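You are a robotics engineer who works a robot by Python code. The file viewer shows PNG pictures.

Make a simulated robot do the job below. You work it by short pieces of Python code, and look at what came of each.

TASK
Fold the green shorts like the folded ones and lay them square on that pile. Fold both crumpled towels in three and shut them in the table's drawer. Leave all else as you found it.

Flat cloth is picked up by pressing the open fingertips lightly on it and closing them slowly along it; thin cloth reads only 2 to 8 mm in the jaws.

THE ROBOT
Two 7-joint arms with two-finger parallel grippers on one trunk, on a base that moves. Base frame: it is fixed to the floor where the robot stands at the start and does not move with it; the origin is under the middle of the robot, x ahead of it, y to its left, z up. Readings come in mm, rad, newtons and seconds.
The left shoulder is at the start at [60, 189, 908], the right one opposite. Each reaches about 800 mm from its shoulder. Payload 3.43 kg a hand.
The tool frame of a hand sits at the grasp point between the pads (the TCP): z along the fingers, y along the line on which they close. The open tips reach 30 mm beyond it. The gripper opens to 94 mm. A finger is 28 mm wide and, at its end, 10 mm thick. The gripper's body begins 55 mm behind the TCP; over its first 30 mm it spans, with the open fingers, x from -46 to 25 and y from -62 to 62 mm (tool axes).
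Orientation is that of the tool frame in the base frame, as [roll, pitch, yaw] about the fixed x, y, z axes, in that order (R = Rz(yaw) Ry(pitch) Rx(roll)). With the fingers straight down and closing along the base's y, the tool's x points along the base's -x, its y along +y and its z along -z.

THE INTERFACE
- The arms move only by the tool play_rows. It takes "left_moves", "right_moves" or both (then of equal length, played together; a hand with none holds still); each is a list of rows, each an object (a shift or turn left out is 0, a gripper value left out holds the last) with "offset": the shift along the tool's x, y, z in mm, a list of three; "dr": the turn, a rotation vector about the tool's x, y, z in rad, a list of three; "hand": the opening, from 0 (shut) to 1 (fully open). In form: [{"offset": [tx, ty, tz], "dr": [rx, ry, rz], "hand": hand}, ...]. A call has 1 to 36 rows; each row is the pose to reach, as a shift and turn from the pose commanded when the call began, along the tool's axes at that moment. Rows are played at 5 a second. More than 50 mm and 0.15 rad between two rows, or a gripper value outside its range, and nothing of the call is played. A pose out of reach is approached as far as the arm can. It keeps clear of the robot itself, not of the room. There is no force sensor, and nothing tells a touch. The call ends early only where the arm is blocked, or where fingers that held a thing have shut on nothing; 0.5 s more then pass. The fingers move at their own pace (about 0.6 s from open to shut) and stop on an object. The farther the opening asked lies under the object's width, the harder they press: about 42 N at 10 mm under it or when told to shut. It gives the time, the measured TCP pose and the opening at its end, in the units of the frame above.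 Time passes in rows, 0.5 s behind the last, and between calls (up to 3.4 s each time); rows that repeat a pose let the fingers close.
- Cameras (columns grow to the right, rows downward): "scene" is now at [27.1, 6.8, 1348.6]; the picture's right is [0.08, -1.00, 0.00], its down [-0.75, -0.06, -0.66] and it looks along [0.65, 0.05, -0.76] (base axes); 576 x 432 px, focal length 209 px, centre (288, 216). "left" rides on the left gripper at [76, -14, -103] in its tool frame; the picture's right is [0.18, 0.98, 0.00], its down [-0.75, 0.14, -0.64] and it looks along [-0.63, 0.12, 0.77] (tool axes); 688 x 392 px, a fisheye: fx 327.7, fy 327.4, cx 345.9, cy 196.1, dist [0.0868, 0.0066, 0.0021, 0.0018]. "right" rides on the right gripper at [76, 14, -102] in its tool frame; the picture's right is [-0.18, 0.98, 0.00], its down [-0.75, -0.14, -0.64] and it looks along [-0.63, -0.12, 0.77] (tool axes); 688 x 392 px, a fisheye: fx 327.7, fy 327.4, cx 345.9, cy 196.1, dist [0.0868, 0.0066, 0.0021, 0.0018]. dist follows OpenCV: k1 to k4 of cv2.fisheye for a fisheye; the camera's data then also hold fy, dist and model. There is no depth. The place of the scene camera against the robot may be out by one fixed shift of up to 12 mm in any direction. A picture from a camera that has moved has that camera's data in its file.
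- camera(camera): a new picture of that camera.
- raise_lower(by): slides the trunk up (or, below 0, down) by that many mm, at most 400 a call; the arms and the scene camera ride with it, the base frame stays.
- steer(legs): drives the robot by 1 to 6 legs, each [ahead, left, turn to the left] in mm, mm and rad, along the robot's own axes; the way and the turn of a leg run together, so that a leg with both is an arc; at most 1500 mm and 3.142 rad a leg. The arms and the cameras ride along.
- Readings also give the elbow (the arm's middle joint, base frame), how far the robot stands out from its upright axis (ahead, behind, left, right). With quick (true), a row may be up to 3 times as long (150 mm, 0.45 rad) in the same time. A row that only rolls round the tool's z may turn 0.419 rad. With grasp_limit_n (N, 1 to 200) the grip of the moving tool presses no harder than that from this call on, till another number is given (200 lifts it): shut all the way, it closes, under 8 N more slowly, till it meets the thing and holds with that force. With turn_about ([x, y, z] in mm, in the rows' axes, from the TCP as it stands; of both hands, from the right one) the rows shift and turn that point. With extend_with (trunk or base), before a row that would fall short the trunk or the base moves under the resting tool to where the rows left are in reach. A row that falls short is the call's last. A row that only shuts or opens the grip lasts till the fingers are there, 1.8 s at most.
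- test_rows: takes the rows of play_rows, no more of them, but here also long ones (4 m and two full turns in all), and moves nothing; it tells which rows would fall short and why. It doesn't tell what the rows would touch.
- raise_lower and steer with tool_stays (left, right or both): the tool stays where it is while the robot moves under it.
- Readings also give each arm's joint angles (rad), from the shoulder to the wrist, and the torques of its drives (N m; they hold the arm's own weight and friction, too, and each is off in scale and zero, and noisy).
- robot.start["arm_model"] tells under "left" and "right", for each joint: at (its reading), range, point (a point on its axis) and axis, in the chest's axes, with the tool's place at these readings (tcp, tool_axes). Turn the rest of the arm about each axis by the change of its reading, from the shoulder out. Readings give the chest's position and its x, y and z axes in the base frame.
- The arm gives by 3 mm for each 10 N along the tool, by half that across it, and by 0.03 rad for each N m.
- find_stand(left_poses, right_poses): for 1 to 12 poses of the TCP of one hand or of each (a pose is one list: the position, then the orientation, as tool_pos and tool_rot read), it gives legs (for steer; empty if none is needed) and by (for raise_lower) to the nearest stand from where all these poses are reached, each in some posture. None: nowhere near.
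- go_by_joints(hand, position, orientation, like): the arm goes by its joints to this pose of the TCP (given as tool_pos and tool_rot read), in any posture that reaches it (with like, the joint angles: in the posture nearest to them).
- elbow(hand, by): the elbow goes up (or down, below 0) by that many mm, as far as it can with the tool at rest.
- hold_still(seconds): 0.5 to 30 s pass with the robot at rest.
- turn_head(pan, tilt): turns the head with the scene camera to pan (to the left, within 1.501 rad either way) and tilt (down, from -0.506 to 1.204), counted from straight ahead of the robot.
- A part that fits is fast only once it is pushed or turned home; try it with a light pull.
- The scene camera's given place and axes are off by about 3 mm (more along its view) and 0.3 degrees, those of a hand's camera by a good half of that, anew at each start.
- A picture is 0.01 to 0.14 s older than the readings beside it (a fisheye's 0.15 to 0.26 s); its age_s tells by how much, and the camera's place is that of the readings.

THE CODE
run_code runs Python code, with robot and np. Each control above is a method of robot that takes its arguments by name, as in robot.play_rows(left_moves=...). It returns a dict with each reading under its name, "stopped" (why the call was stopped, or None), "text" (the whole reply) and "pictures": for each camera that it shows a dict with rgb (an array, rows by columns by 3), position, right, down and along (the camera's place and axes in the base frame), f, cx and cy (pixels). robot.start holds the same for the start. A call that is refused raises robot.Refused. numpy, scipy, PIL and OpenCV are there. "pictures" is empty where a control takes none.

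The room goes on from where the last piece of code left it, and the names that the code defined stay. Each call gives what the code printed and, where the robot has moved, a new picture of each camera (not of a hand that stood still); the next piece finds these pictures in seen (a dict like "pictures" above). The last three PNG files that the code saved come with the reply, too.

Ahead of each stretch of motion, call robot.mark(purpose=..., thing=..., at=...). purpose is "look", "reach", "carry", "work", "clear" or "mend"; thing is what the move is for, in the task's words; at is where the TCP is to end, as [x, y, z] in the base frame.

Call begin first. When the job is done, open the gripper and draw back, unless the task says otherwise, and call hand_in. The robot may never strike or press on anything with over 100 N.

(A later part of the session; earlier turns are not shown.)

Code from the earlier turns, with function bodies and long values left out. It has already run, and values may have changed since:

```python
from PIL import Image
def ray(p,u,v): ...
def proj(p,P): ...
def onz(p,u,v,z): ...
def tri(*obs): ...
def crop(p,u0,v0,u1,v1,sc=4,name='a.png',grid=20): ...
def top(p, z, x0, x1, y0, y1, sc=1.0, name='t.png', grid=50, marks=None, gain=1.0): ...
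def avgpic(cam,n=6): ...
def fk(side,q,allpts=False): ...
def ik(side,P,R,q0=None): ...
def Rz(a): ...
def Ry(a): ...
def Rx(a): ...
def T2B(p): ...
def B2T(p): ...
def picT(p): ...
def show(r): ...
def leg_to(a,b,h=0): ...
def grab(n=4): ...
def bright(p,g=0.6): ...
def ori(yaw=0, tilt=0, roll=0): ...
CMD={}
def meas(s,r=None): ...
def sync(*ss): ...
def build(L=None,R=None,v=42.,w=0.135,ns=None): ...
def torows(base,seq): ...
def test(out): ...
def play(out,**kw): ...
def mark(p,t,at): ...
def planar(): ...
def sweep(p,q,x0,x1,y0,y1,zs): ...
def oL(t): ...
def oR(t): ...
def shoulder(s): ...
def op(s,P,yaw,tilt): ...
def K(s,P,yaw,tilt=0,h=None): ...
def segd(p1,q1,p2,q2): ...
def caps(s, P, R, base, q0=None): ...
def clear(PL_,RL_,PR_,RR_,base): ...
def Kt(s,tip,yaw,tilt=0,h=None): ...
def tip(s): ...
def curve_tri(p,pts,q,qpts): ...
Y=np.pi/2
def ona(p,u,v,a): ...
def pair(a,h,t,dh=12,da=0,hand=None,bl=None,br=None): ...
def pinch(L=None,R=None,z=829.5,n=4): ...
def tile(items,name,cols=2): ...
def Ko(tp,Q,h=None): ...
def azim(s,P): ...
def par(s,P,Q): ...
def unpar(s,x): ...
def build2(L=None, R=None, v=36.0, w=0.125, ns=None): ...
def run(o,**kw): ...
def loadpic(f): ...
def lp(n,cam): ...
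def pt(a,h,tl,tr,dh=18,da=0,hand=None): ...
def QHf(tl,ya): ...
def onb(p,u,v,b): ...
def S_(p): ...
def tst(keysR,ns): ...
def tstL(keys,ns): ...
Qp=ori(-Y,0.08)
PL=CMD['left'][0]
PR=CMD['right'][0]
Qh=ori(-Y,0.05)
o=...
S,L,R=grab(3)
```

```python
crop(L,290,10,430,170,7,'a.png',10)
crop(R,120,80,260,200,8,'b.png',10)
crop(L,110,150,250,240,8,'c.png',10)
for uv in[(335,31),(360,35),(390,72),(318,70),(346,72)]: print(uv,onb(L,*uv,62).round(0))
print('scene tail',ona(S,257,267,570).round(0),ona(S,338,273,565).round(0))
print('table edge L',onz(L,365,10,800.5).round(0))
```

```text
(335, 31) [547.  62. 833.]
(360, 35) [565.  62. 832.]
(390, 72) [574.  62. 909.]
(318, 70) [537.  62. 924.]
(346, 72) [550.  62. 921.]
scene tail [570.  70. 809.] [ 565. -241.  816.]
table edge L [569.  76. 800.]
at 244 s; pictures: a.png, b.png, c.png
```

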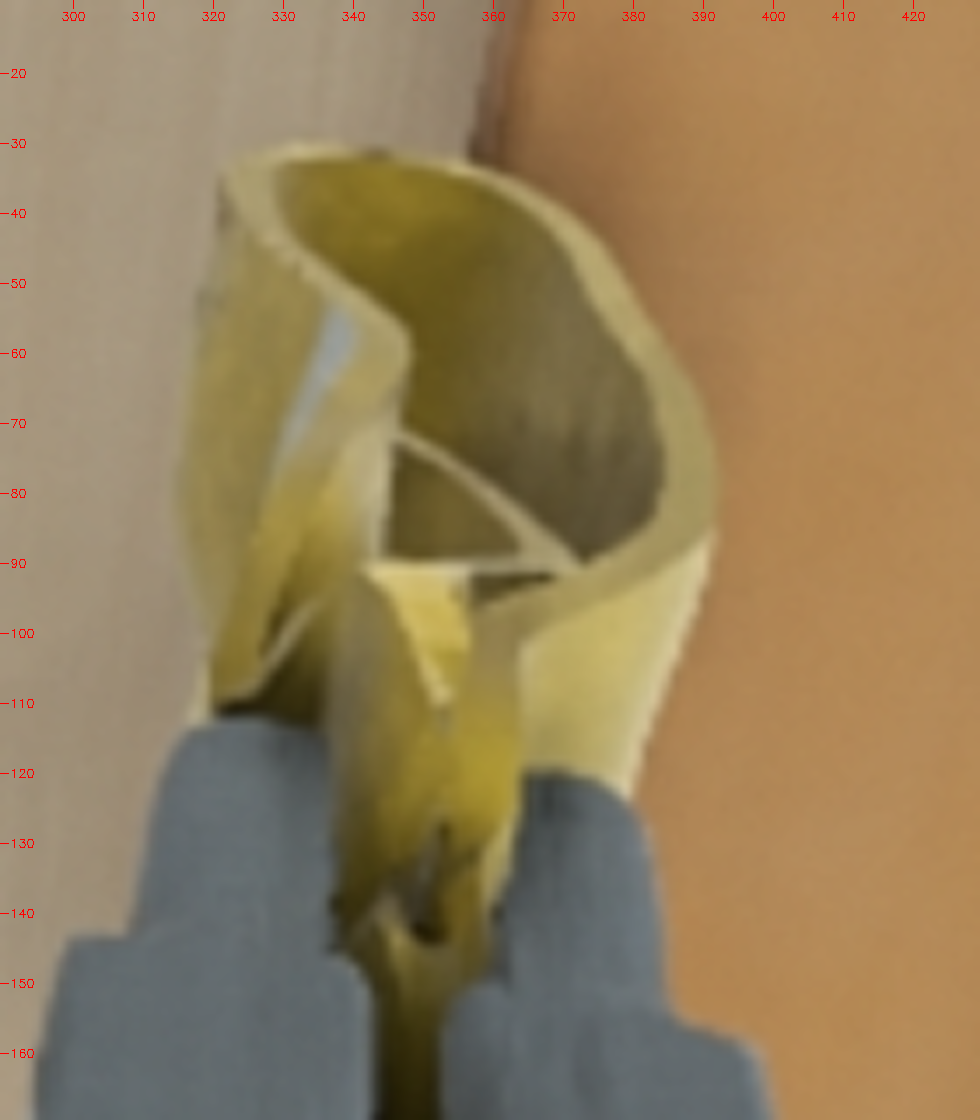

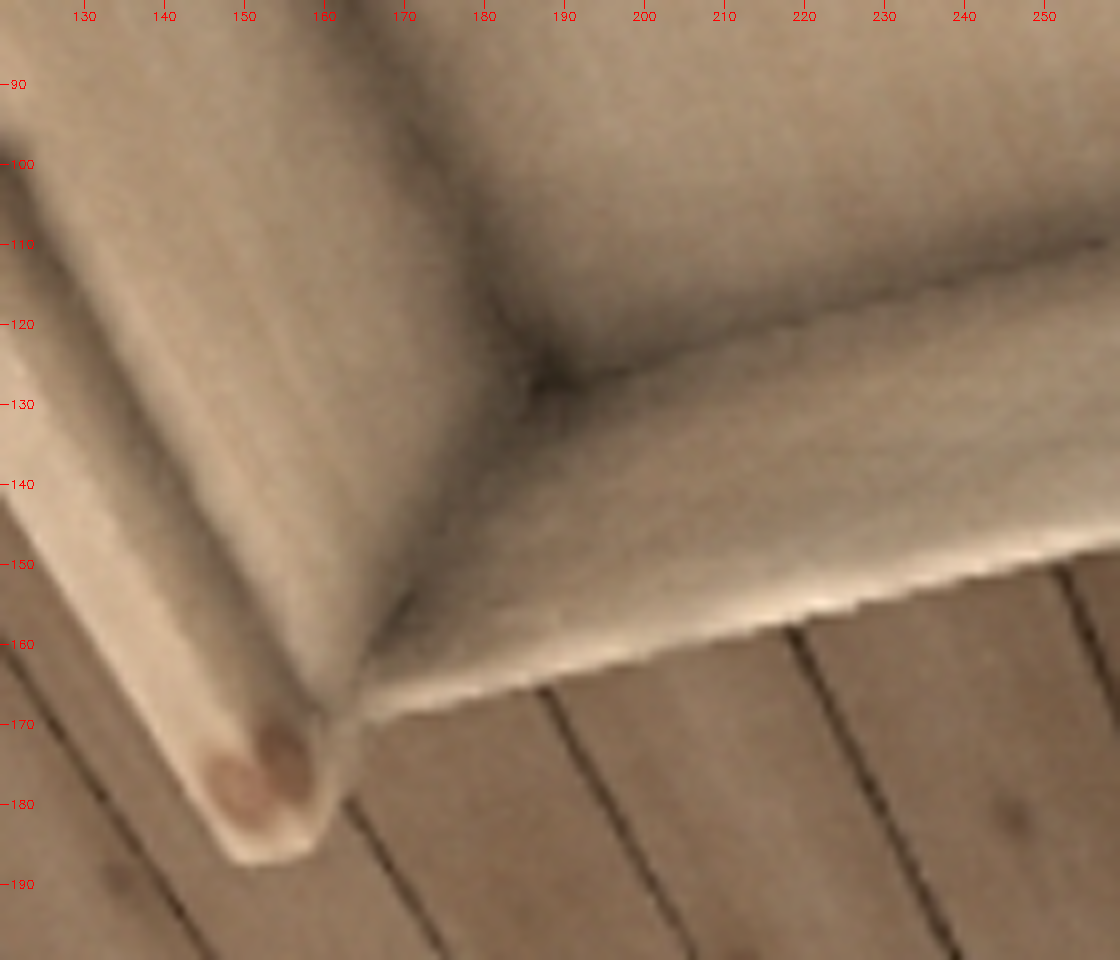

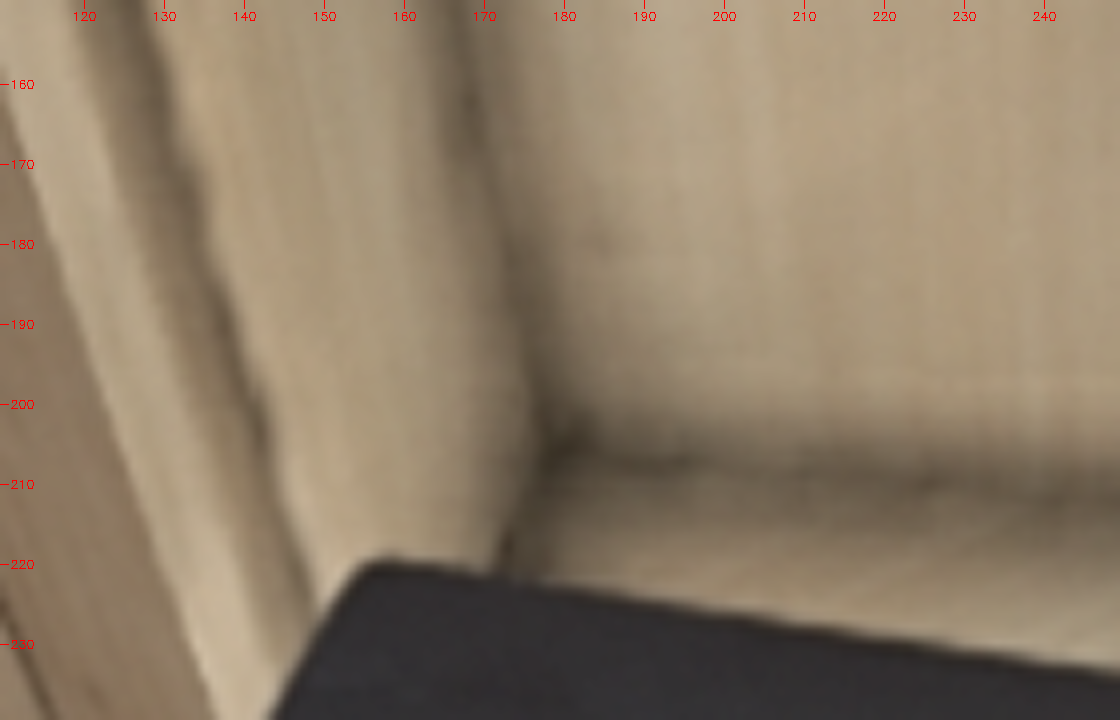

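```python
X,e=tri((R,188,127.5),(L,178.5,205.5)); print(X,e)
print('wall top inner',onb(R,215,155,X[1]).round(0))
print('inner front top',ona(R,145,146,X[0]).round(0), ona(L,143,203,X[0]).round(0))
for uv in[(240,112),(257,110)]: print(onz(R,*uv,X[2]).round(0))
for uv in[(168,162),(158,50)]: print(onz(L,*uv,X[2]).round(0))
print('scene left floor edge',[onz(S,*uv,X[2]).round(0) for uv in[(243,290),(237,320),(344,290),(348,320)]])
```

```text
[ 323.9 -301.3  653.2] [4.6, 4.6]
wall top inner [ 396. -301.  761.]
inner front top [ 324. -265.  769.] [ 324. -204.  752.]
[ 404. -300.  653.]
[ 429. -303.  653.]
[ 324. -205.  653.]
[331. -23. 653.]
scene left floor edge [array([535., 143., 653.]), array([414., 140., 653.]), array([ 568., -296.,  653.]), array([ 447., -300.,  653.])]
at 244 s; pictures: none, as the robot has not moved
```

```python
def K2(a,z,tl,bl=35,br=-216,h=None): return Ko([a,bl,z],ori(-Y,tl),h),Ko([a,br,z],ori(-Y,tl),h)
ks=[K2(543,900,0.08),K2(543,790,0.17),K2(520,752,0.18),K2(455,690,0.18),K2(424,669,0.17)]
o=build(L=[k[0] for k in ks],R=[k[1] for k in ks],ns=[2,4,2,4,3],v=32)
for (P,Q,h) in o['left']:
    c=[P+Q@np.array([0,y,z]) for y in(-62,62) for z in(-55,-85)]
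    print((P+30*Q[:,2]).round(0),[tuple(p[[0,2]].round(0)) for p in c], (P+Q@np.array([76,-14,-103])).round(0))
t=test(o)
```

```text
[548.  35. 921.] [(np.float64(480.0), np.float64(1002.0)), (np.float64(478.0), np.float64(1032.0)), (np.float64(604.0), np.float64(1010.0)), (np.float64(602.0), np.float64(1040.0))] [ 525.  111. 1053.]
[543.  35. 900.] [(np.float64(474.0), np.float64(980.0)), (np.float64(472.0), np.float64(1010.0)), (np.float64(598.0), np.float64(990.0)), (np.float64(596.0), np.float64(1020.0))] [ 518.  111. 1031.]
[543.  35. 874.] [(np.float64(472.0), np.float64(952.0)), (np.float64(469.0), np.float64(982.0)), (np.float64(596.0), np.float64(965.0)), (np.float64(593.0), np.float64(995.0))] [ 515.  111. 1005.]
[543.  35. 845.] [(np.float64(471.0), np.float64(921.0)), (np.float64(467.0), np.float64(951.0)), (np.float64(594.0), np.float64(937.0)), (np.float64(590.0), np.float64(966.0))] [513. 111. 975.]
[543.  35. 815.] [(np.float64(469.0), np.float64(890.0)), (np.float64(465.0), np.float64(920.0)), (np.float64(592.0), np.float64(908.0)), (np.float64(588.0), np.float64(938.0))] [510. 111. 945.]
[543.  35. 790.] [(np.float64(468.0), np.float64(863.0)), (np.float64(462.0), np.float64(893.0)), (np.float64(590.0), np.float64(884.0)), (np.float64(585.0), np.float64(914.0))] [507. 111. 919.]
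[534.  35. 770.] [(np.float64(459.0), np.float64(843.0)), (np.float64(453.0), np.float64(872.0)), (np.float64(581.0), np.float64(864.0)), (np.float64(576.0), np.float64(894.0))] [498. 111. 898.]
[520.  35. 752.] [(np.float64(444.0), np.float64(825.0)), (np.float64(438.0), np.float64(854.0)), (np.float64(566.0), np.float64(847.0)), (np.float64(560.0), np.float64(876.0))] [482. 111. 880.]
[505.  35. 734.] [(np.float64(428.0), np.float64(807.0)), (np.float64(423.0), np.float64(836.0)), (np.float64(550.0), np.float64(829.0)), (np.float64(545.0), np.float64(859.0))] [467. 111. 863.]
[487.  35. 717.] [(np.float64(411.0), np.float64(790.0)), (np.float64(405.0), np.float64(819.0)), (np.float64(533.0), np.float64(812.0)), (np.float64(527.0), np.float64(841.0))] [449. 111. 845.]
[470.  35. 702.] [(np.float64(393.0), np.float64(774.0)), (np.float64(388.0), np.float64(804.0)), (np.float64(515.0), np.float64(796.0)), (np.float64(510.0), np.float64(826.0))] [432. 111. 830.]
[455.  35. 690.] [(np.float64(379.0), np.float64(763.0)), (np.float64(373.0), np.float64(792.0)), (np.float64(501.0), np.float64(785.0)), (np.float64(495.0), np.float64(814.0))] [417. 111. 818.]
[443.  35. 681.] [(np.float64(367.0), np.float64(754.0)), (np.float64(362.0), np.float64(783.0)), (np.float64(489.0), np.float64(776.0)), (np.float64(484.0), np.float64(805.0))] [406. 111. 810.]
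[433.  35. 674.] [(np.float64(357.0), np.float64(747.0)), (np.float64(352.0), np.float64(776.0)), (np.float64(479.0), np.float64(768.0)), (np.float64(474.0), np.float64(798.0))] [396. 111. 802.]
[424.  35. 669.] [(np.float64(349.0), np.float64(742.0)), (np.float64(343.0), np.float64(772.0)), (np.float64(471.0), np.float64(763.0)), (np.float64(466.0), np.float64(793.0))] [388. 111. 798.]
rows 15 left hand would fall short: row 10 (row 10: joint 3 at its end (1 is at the shoulder); short by 20.0 mm and 0.0 rad; another posture of the arm reaches the last pose; with extend_with the robot looks for a place from which the rows are in reach)
right hand would fall short: row 10, 11, 12, 13, 14, 15 (row 10: joint 3, 7 at its end (1 is at the shoulder); short by 21.0 mm and 0.0 rad; another posture of the arm reaches the last pose; with extend_with the robot looks for a place from which the rows are in reach)
at 244 s; pictures: scene
```

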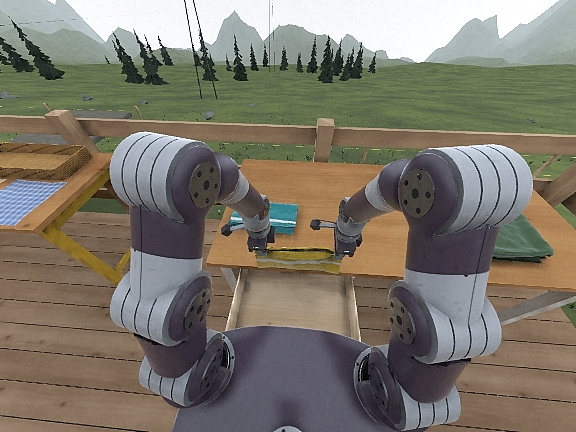

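```python
def K3(a,z,tl,bl=35,br=-216,h=None): return ([a,bl,z],-Y,tl,0,h),([a,br,z],-Y,tl,0,h)
ks=[K3(543,900,0.08),K3(543,790,0.17),K3(520,752,0.18),K3(455,690,0.18),K3(424,669,0.17)]
o=build2(L=[k[0] for k in ks],R=[k[1] for k in ks],ns=[2,4,2,4,3],v=32)
mark('carry','yellow towel',[419,-216,699])
r=run(o)
S,L,R=grab(3)
crop(S,200,220,400,370,5,'a.png',20)
Image.fromarray(L['rgb']).resize((1376,784)).save('b.png'); Image.fromarray(R['rgb']).resize((1376,784)).save('c.png')
```

```text
rows 15 every row is in reach
left at [416.8  36.7 699.8] err [-2.4  0.   1.2] rerr [-0.003 -0.005  0.   ] gap 8.4 tq [-0.15, -10.69, -3.67, 3.93, 0.51, 0.13, 0.03] q [-0.342, 0.995, 0.696, 2.061, -0.002, -0.787, -1.227]
right at [ 417.2 -216.4  700.4] err [-1.9  1.1  1.8] rerr [-0.004 -0.005  0.003] gap 10.5 tq [0.43, -8.15, -2.94, 2.41, 0.18, 0.16, -0.04] q [-0.314, 1.054, 0.604, 2.122, 0.01, -0.815, 1.873]
t 247.0 rows 15 chest 1110.2
at 247 s; pictures: scene, right, left, a.png, b.png, c.png
```

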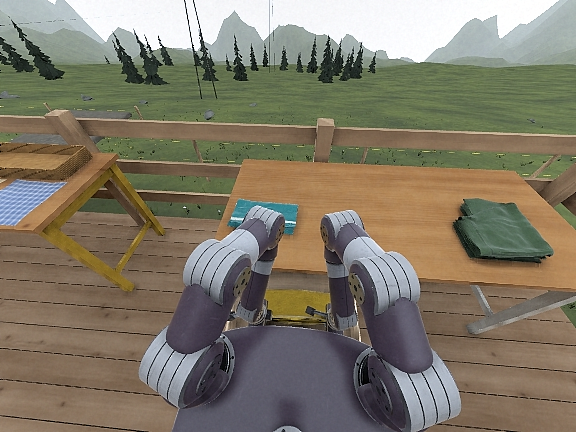

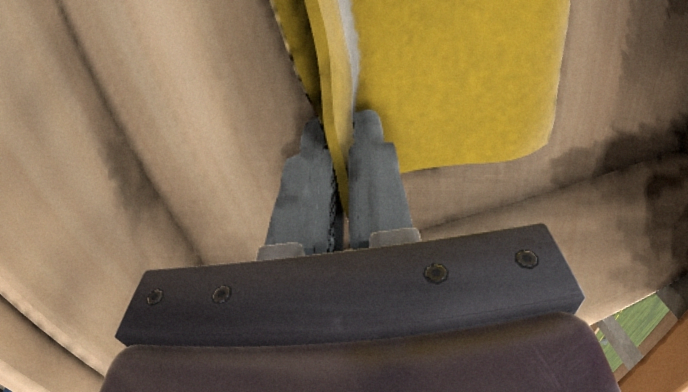

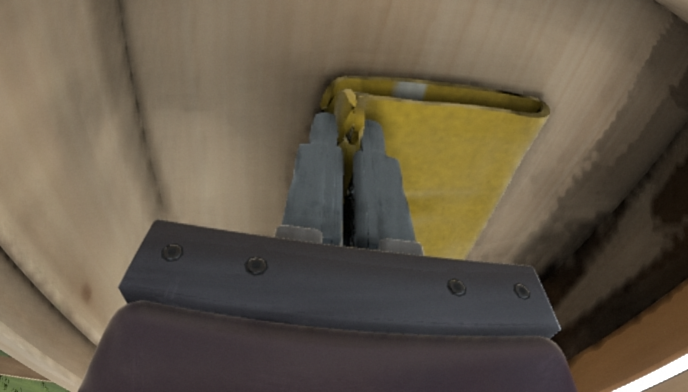

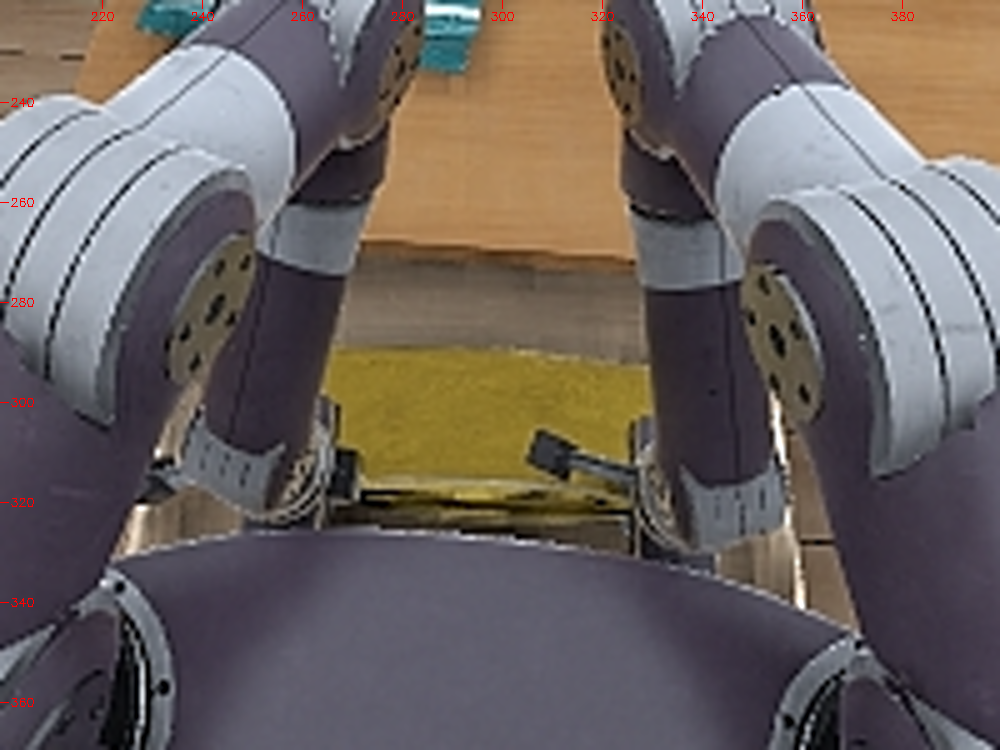

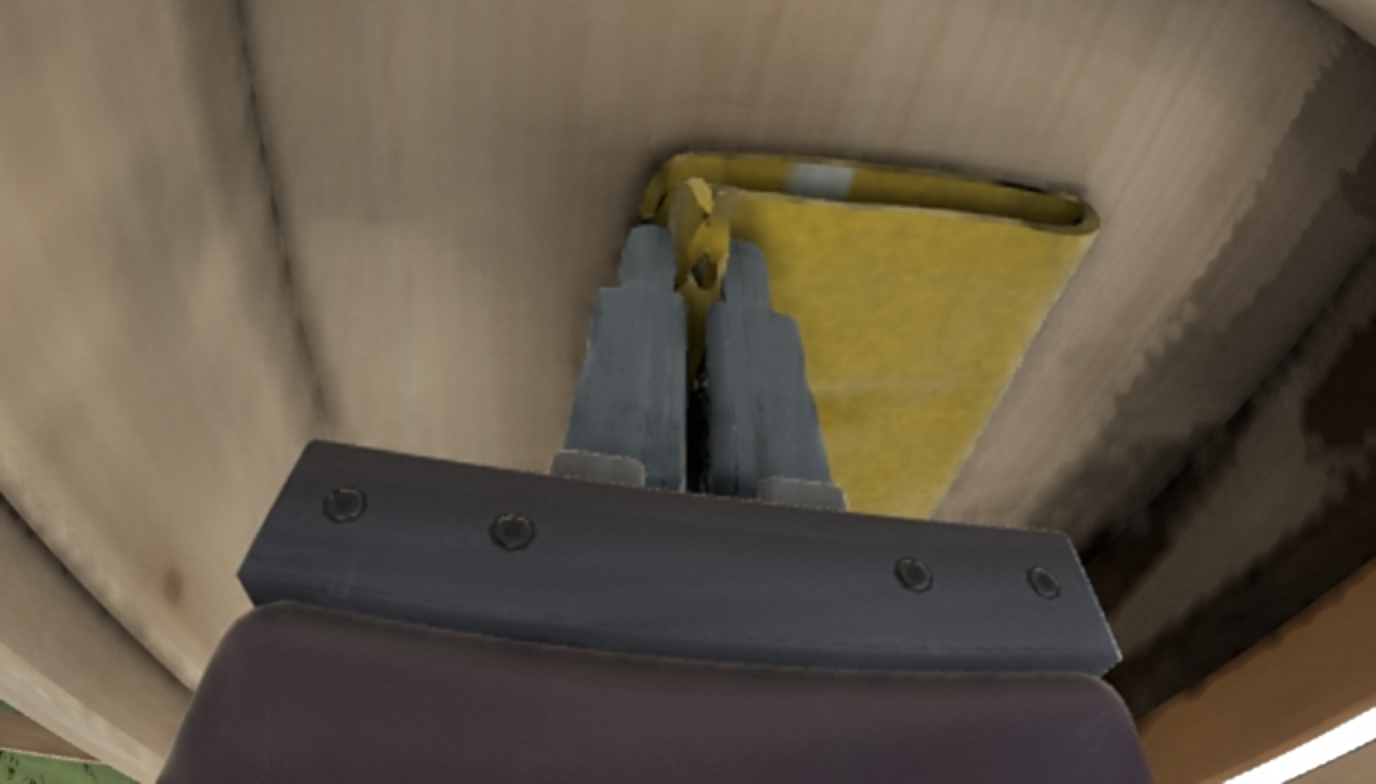

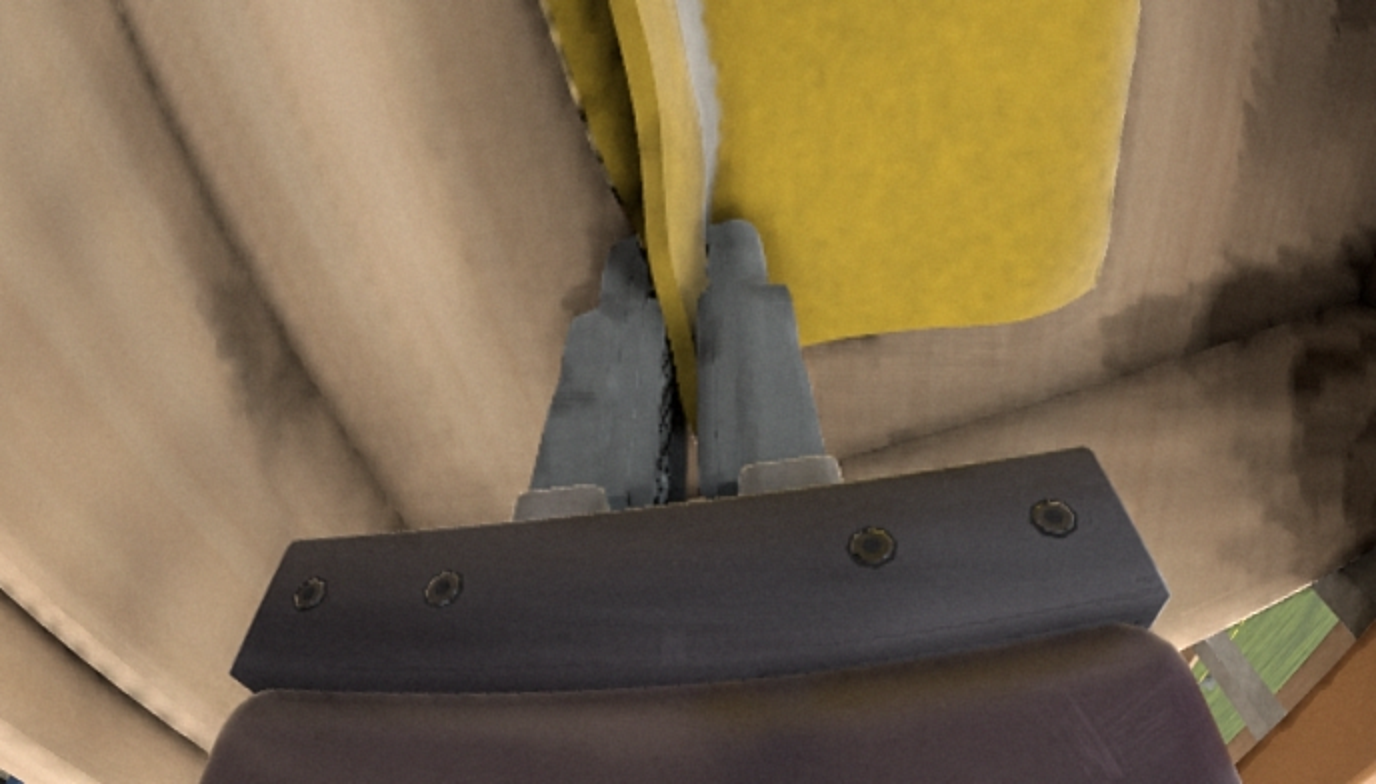

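```python
print('front foot',onz(R,110,100,653).round(0),onz(R,180,235,653).round(0),onz(L,133,80,653).round(0),'far edge',onz(L,549,108,660).round(0),onz(R,565,60,660).round(0))
ks=[K3(414,668,0.08,h=0.42),K3(403,671,0.0,h=0.52),K3(402,700,0.0,h=0.56),K3(420,770,0.0,h=0.6)]
o=build2(L=[k[0] for k in ks],R=[k[1] for k in ks],ns=[3,2,2,3],v=32)
mark('clear','yellow towel',[420,-216,800])
r=run(o)
S,L,R=grab(3)
top(L,662,370,590,-120,100,4,'a.png',20)
top(R,662,370,590,-290,-110,4,'b.png',20)
crop(L,280,20,560,200,4,'c.png',0)
```

```text
front foot [ 315. -167.  653.] [ 311. -257.  653.] [322.  52. 653.] far edge [537.  65. 660.] [ 552. -198.  660.]
rows 10 every row is in reach
left at [418.2  35.2 800.5] err [-1.8  0.2  0.5] rerr [-0.002  0.002  0.002] gap 55.6 tq [-1.07, -10.33, -5.27, 2.36, 0.33, 0.04, 0.06] q [-0.347, 0.654, 0.48, 2.347, -0.005, -0.34, -1.216]
right at [ 417.9 -215.4  801.2] err [-2.1  0.6  1.2] rerr [-0.007  0.001  0.006] gap 55.3 tq [-0.6, -8.42, -4.78, 1.09, -0.04, -0.02, -0.07] q [-0.318, 0.663, 0.466, 2.365, 0.021, -0.351, 1.862]
t 249.7 rows 10 chest 1110.5
at 250 s; pictures: scene, right, left, a.png, b.png, c.png
```

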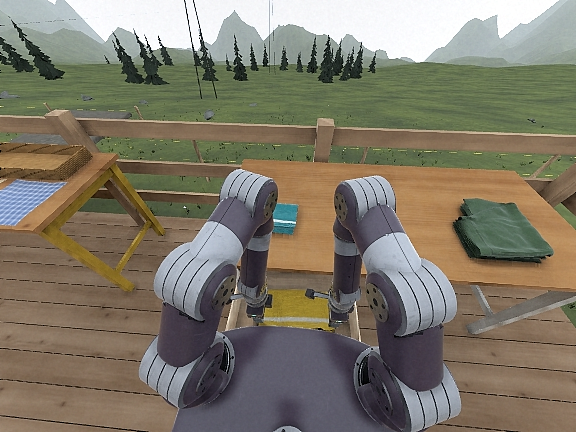

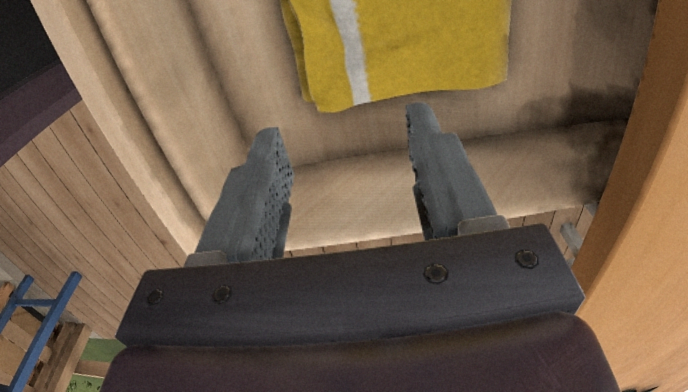

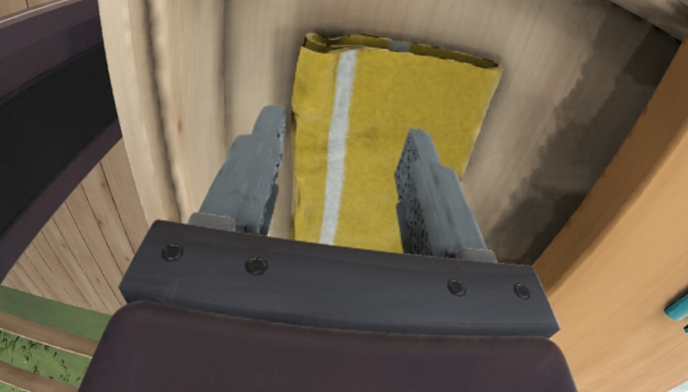

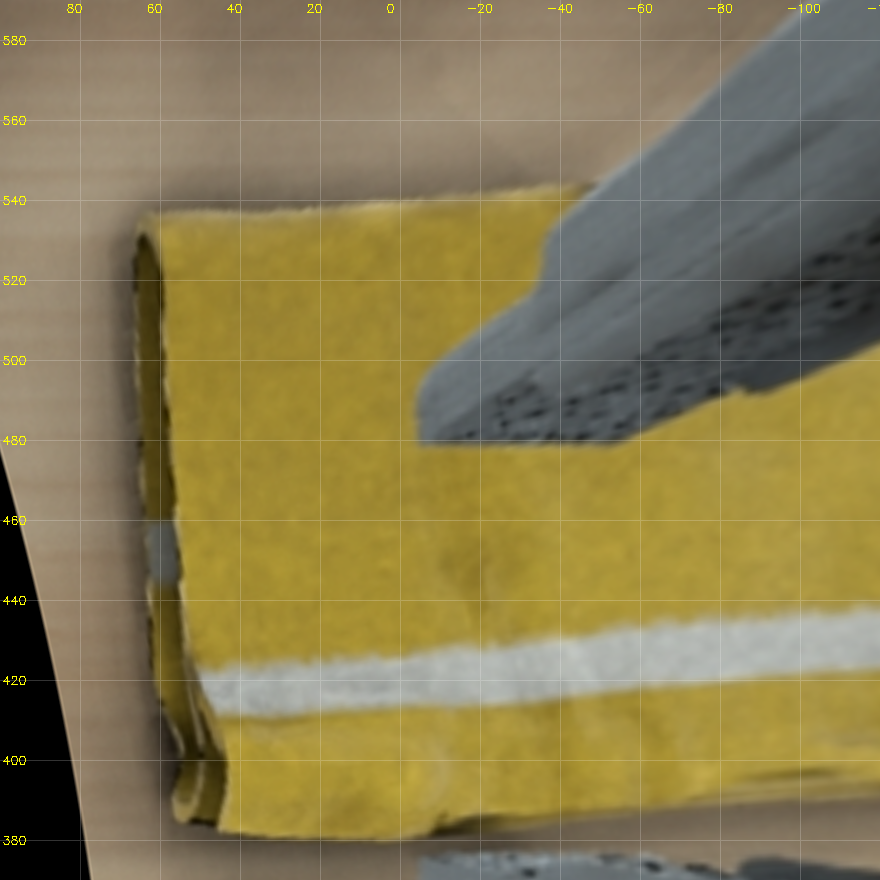

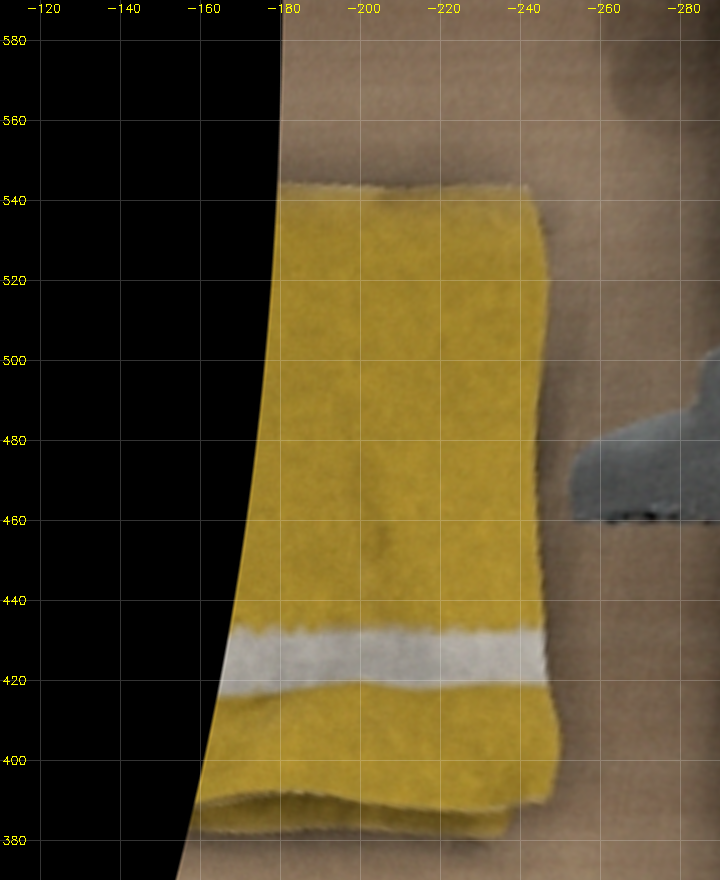

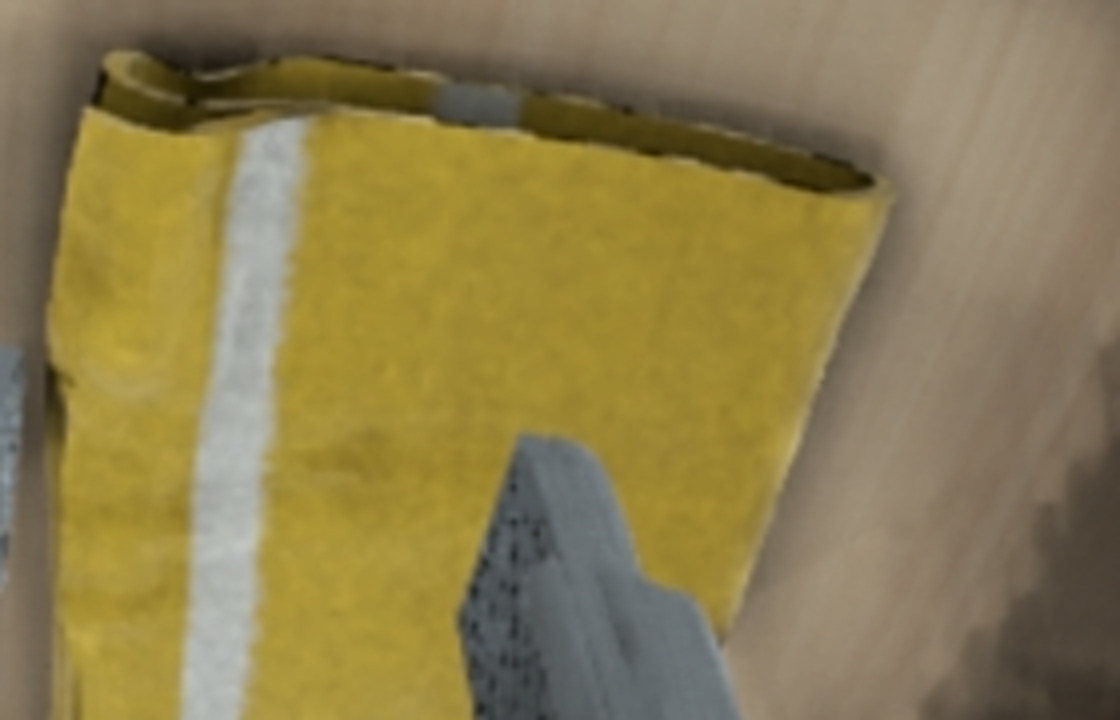

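```python
yw=-Y-0.07
mark('reach','teal towel',[745,-40,888])
o=build2(L=[([490,75,848],-Y-0.02,0.02,0,0.62),([764,216,858],yw,0.08,0,0.66)],R=[([485,-178,848],-Y-0.02,0.02,0,0.62),([746,-40,858],yw,0.08,0,0.66)],ns=[3,8],v=42)
r=run(o)
S,L,R=grab(4)
top(L,808,700,950,110,280,4,'a.png',20)
top(R,808,700,950,-100,60,4,'b.png',20)
```

```text
rows 11 every row is in reach
left at [759.8 215.4 889.2] err [-1.9 -0.1  1.3] rerr [-0.003 -0.001  0.003] gap 61.6 tq [-0.5, -18.43, -10.59, -4.0, 0.28, 0.02, 0.03] q [0.211, 1.021, 0.017, 1.22, 0.002, 0.799, -1.85]
right at [742.  -40.2 889.2] err [-1.8  0.8  1.3] rerr [-0.003  0.001 -0.002] gap 61.2 tq [0.11, -16.35, -10.2, -4.69, -0.07, -0.03, -0.1] q [-0.433, 1.178, -0.148, 1.141, -0.005, 0.888, 2.077]
t 253.4 rows 11 chest 1106.7
at 253 s; pictures: scene, right, left, a.png, b.png
```

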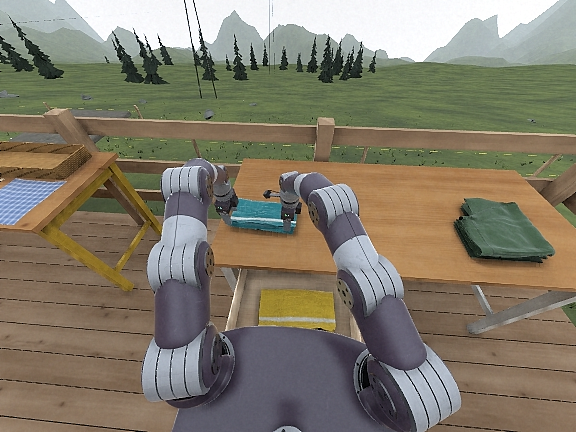

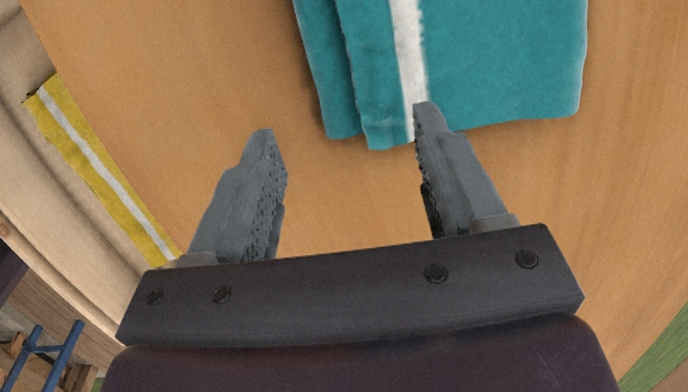

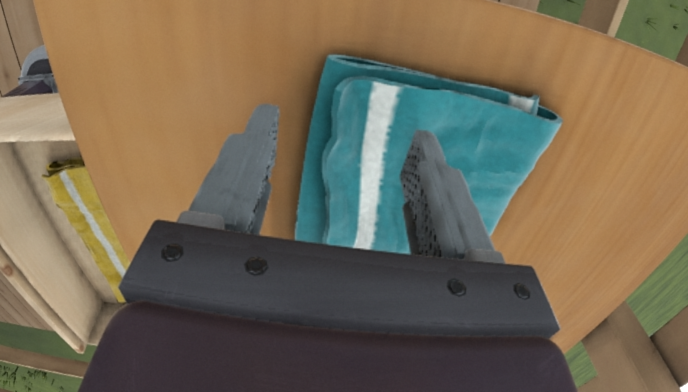

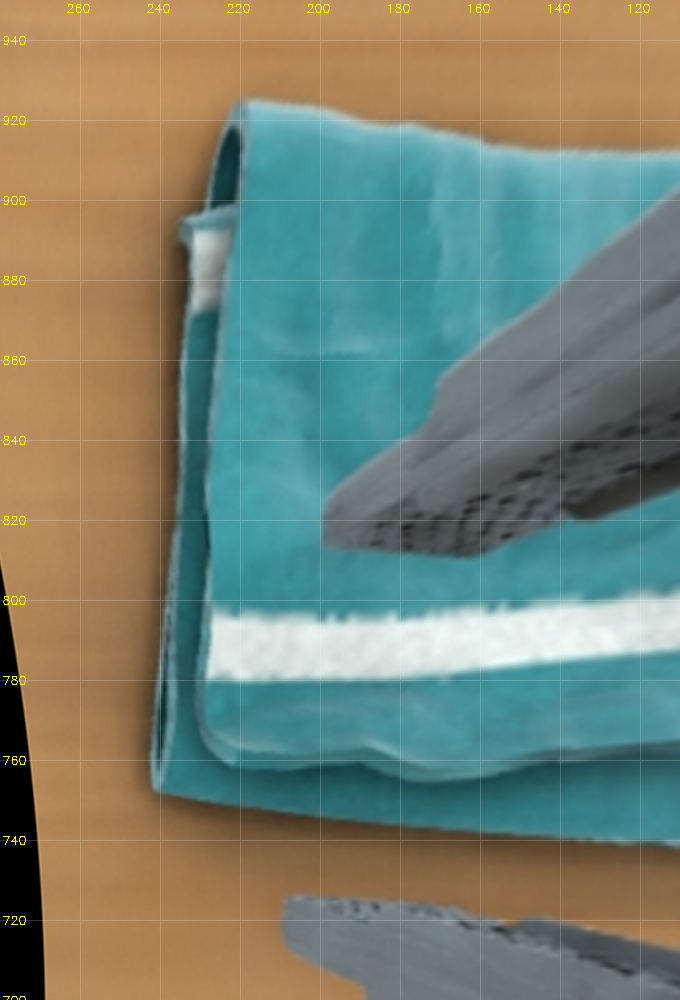

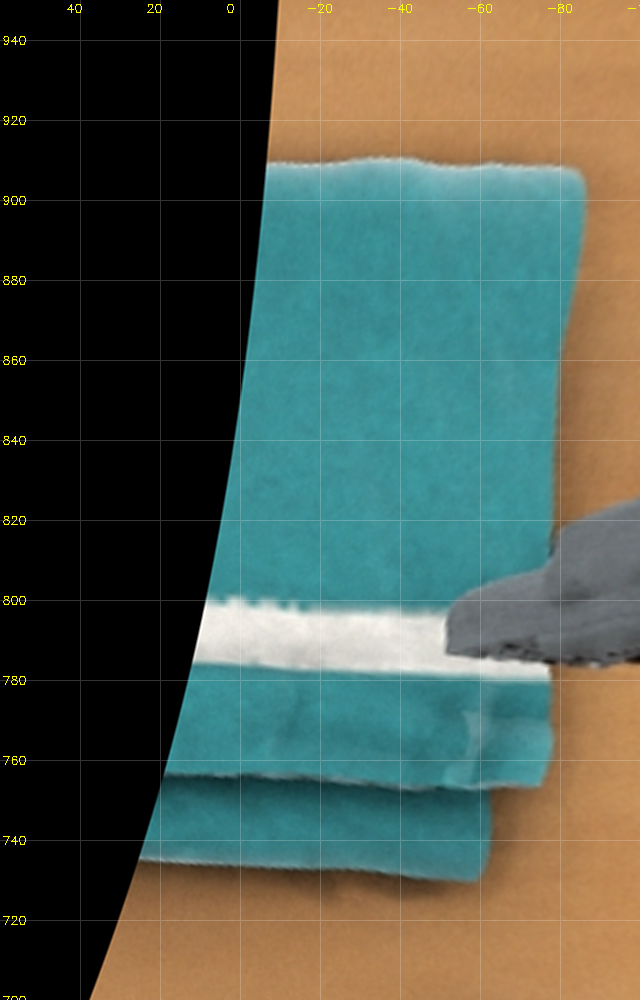

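```python
Qt=ori(yw,0.08)
mark('reach','teal towel',[757,-39,832])
o=build(L=[Ko([773,212,825],Qt,0.645),Ko([773.5,212,801.8],Qt,0.645)],R=[Ko([759,-39,825],Qt,0.69),Ko([759.5,-39,801.6],Qt,0.69)],ns=[2,3])
r=run(o)
S,L,R=grab(2)
crop(L,200,20,560,260,3,'a.png',0); crop(R,170,20,530,260,3,'b.png',0)
```

```text
rows 5 every row is in reach
left at [769.  211.8 834.8] err [-2.1 -0.2  3.1] rerr [-0.004 -0.009  0.004] gap 61.2 tq [-1.23, -16.42, -8.79, -2.61, 0.38, -0.13, -0.02] q [0.208, 1.161, 0.031, 1.115, 0.031, 0.745, -1.866]
right at [755.4 -38.4 834.9] err [-1.7  0.6  3.4] rerr [-0.002 -0.004 -0.001] gap 64.4 tq [-0.07, -14.27, -9.02, -4.25, -0.11, -0.11, -0.05] q [-0.438, 1.353, -0.143, 0.965, -0.049, 0.892, 2.108]
t 254.7 rows 5 chest 1106.8
at 255 s; pictures: scene, right, left, a.png, b.png
```

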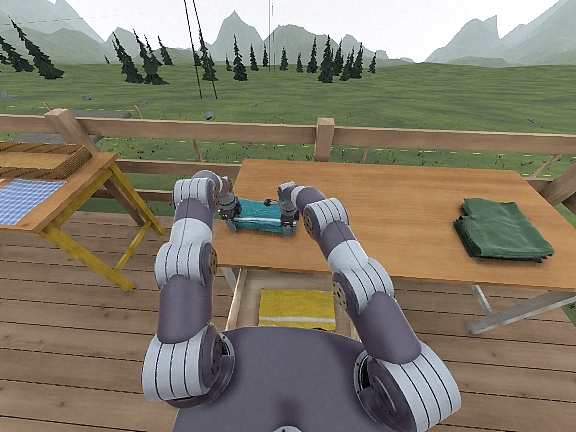

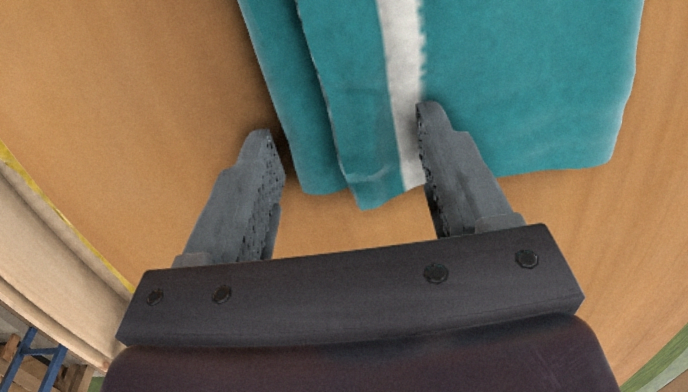

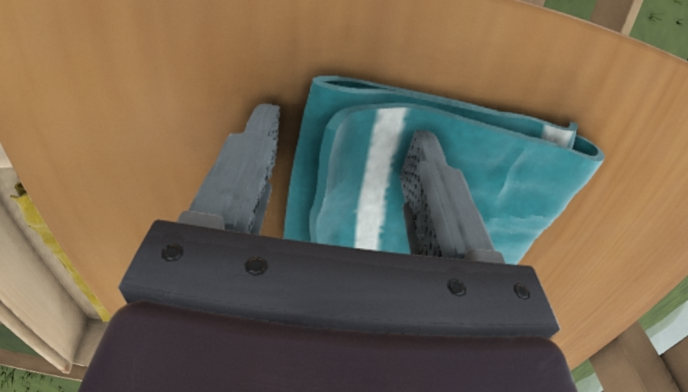

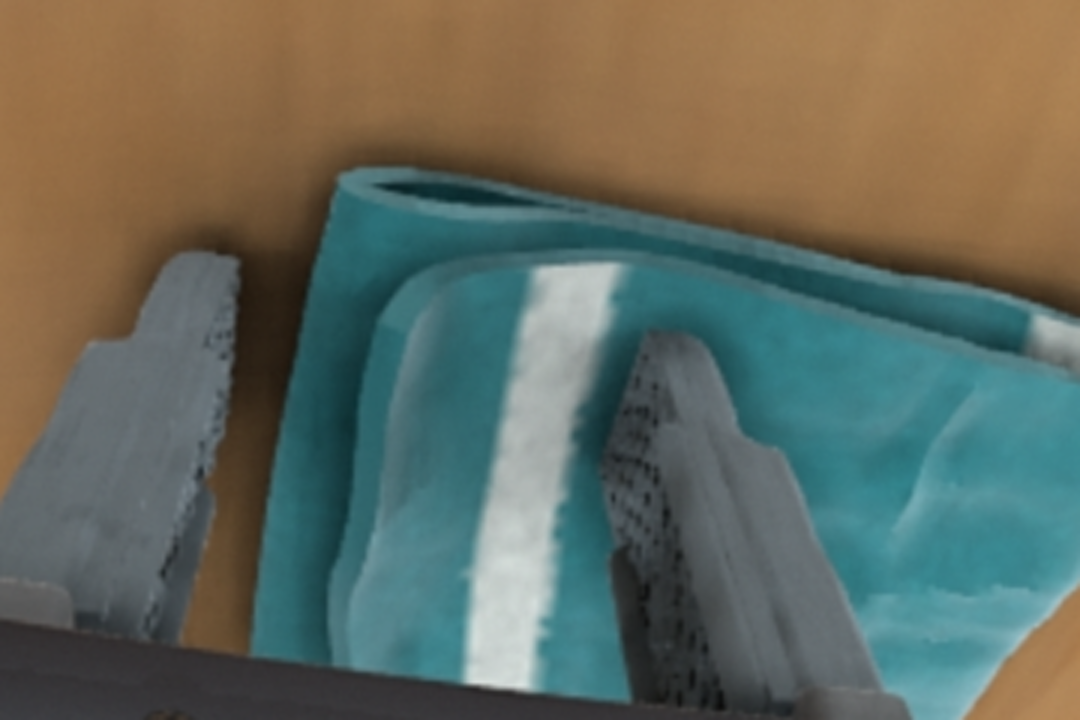

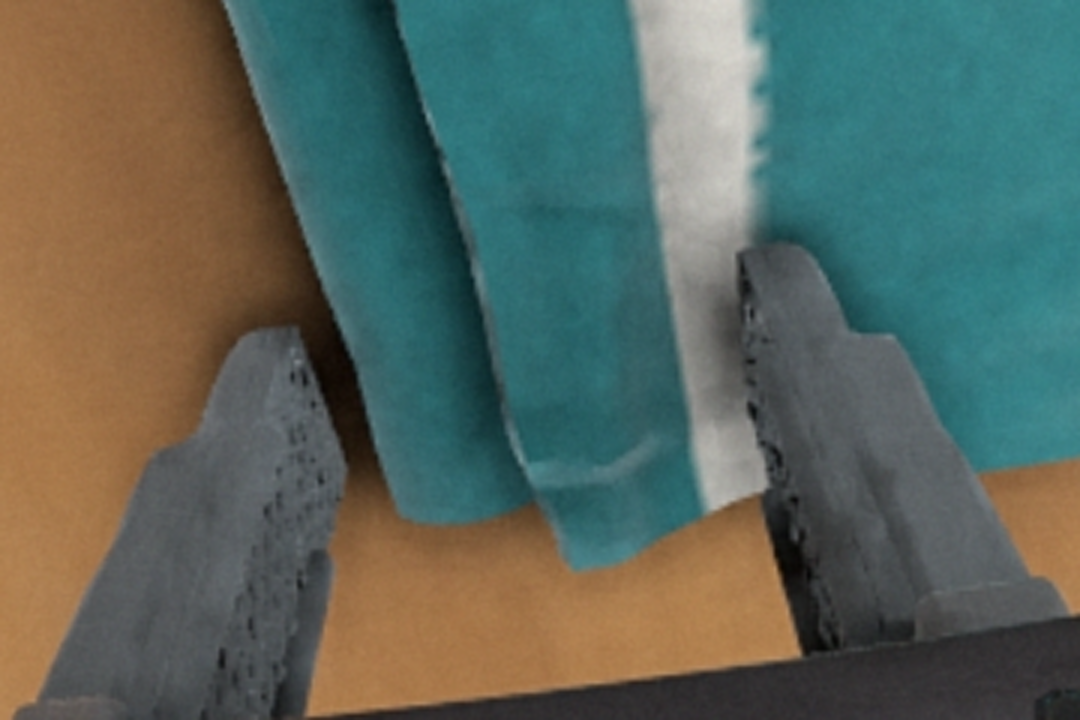

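```python
PL=CMD['left'][0]; PR=CMD['right'][0]
o=build(L=[(PL+[0,0,-0.3],None,0.0),(None,None,0.0)],R=[(PR+[0,0,-0.2],None,0.0),(None,None,0.0)],ns=[4,1])
r=play(o)
S,L,R=grab(2)
crop(L,200,20,560,260,3,'a.png',0); crop(R,170,20,530,260,3,'b.png',0)
```

```text
left at [770.4 211.8 836.5] err [-0.7 -0.2  5.1] rerr [-0.004 -0.011  0.001] gap 9.1 tq [0.28, -14.94, -7.61, -1.17, -0.13, 0.4, 0.04] q [0.208, 1.159, 0.031, 1.114, 0.033, 0.747, -1.869]
right at [755.5 -37.7 835.7] err [-1.6  1.3  4.4] rerr [-0.001 -0.006  0.001] gap 8.8 tq [1.15, -13.38, -7.42, -2.61, -0.32, 0.25, -0.02] q [-0.438, 1.347, -0.141, 0.969, -0.049, 0.888, 2.107]
t 257.6 rows 5 chest 1106.6
at 258 s; pictures: scene, right, left, a.png, b.png
```

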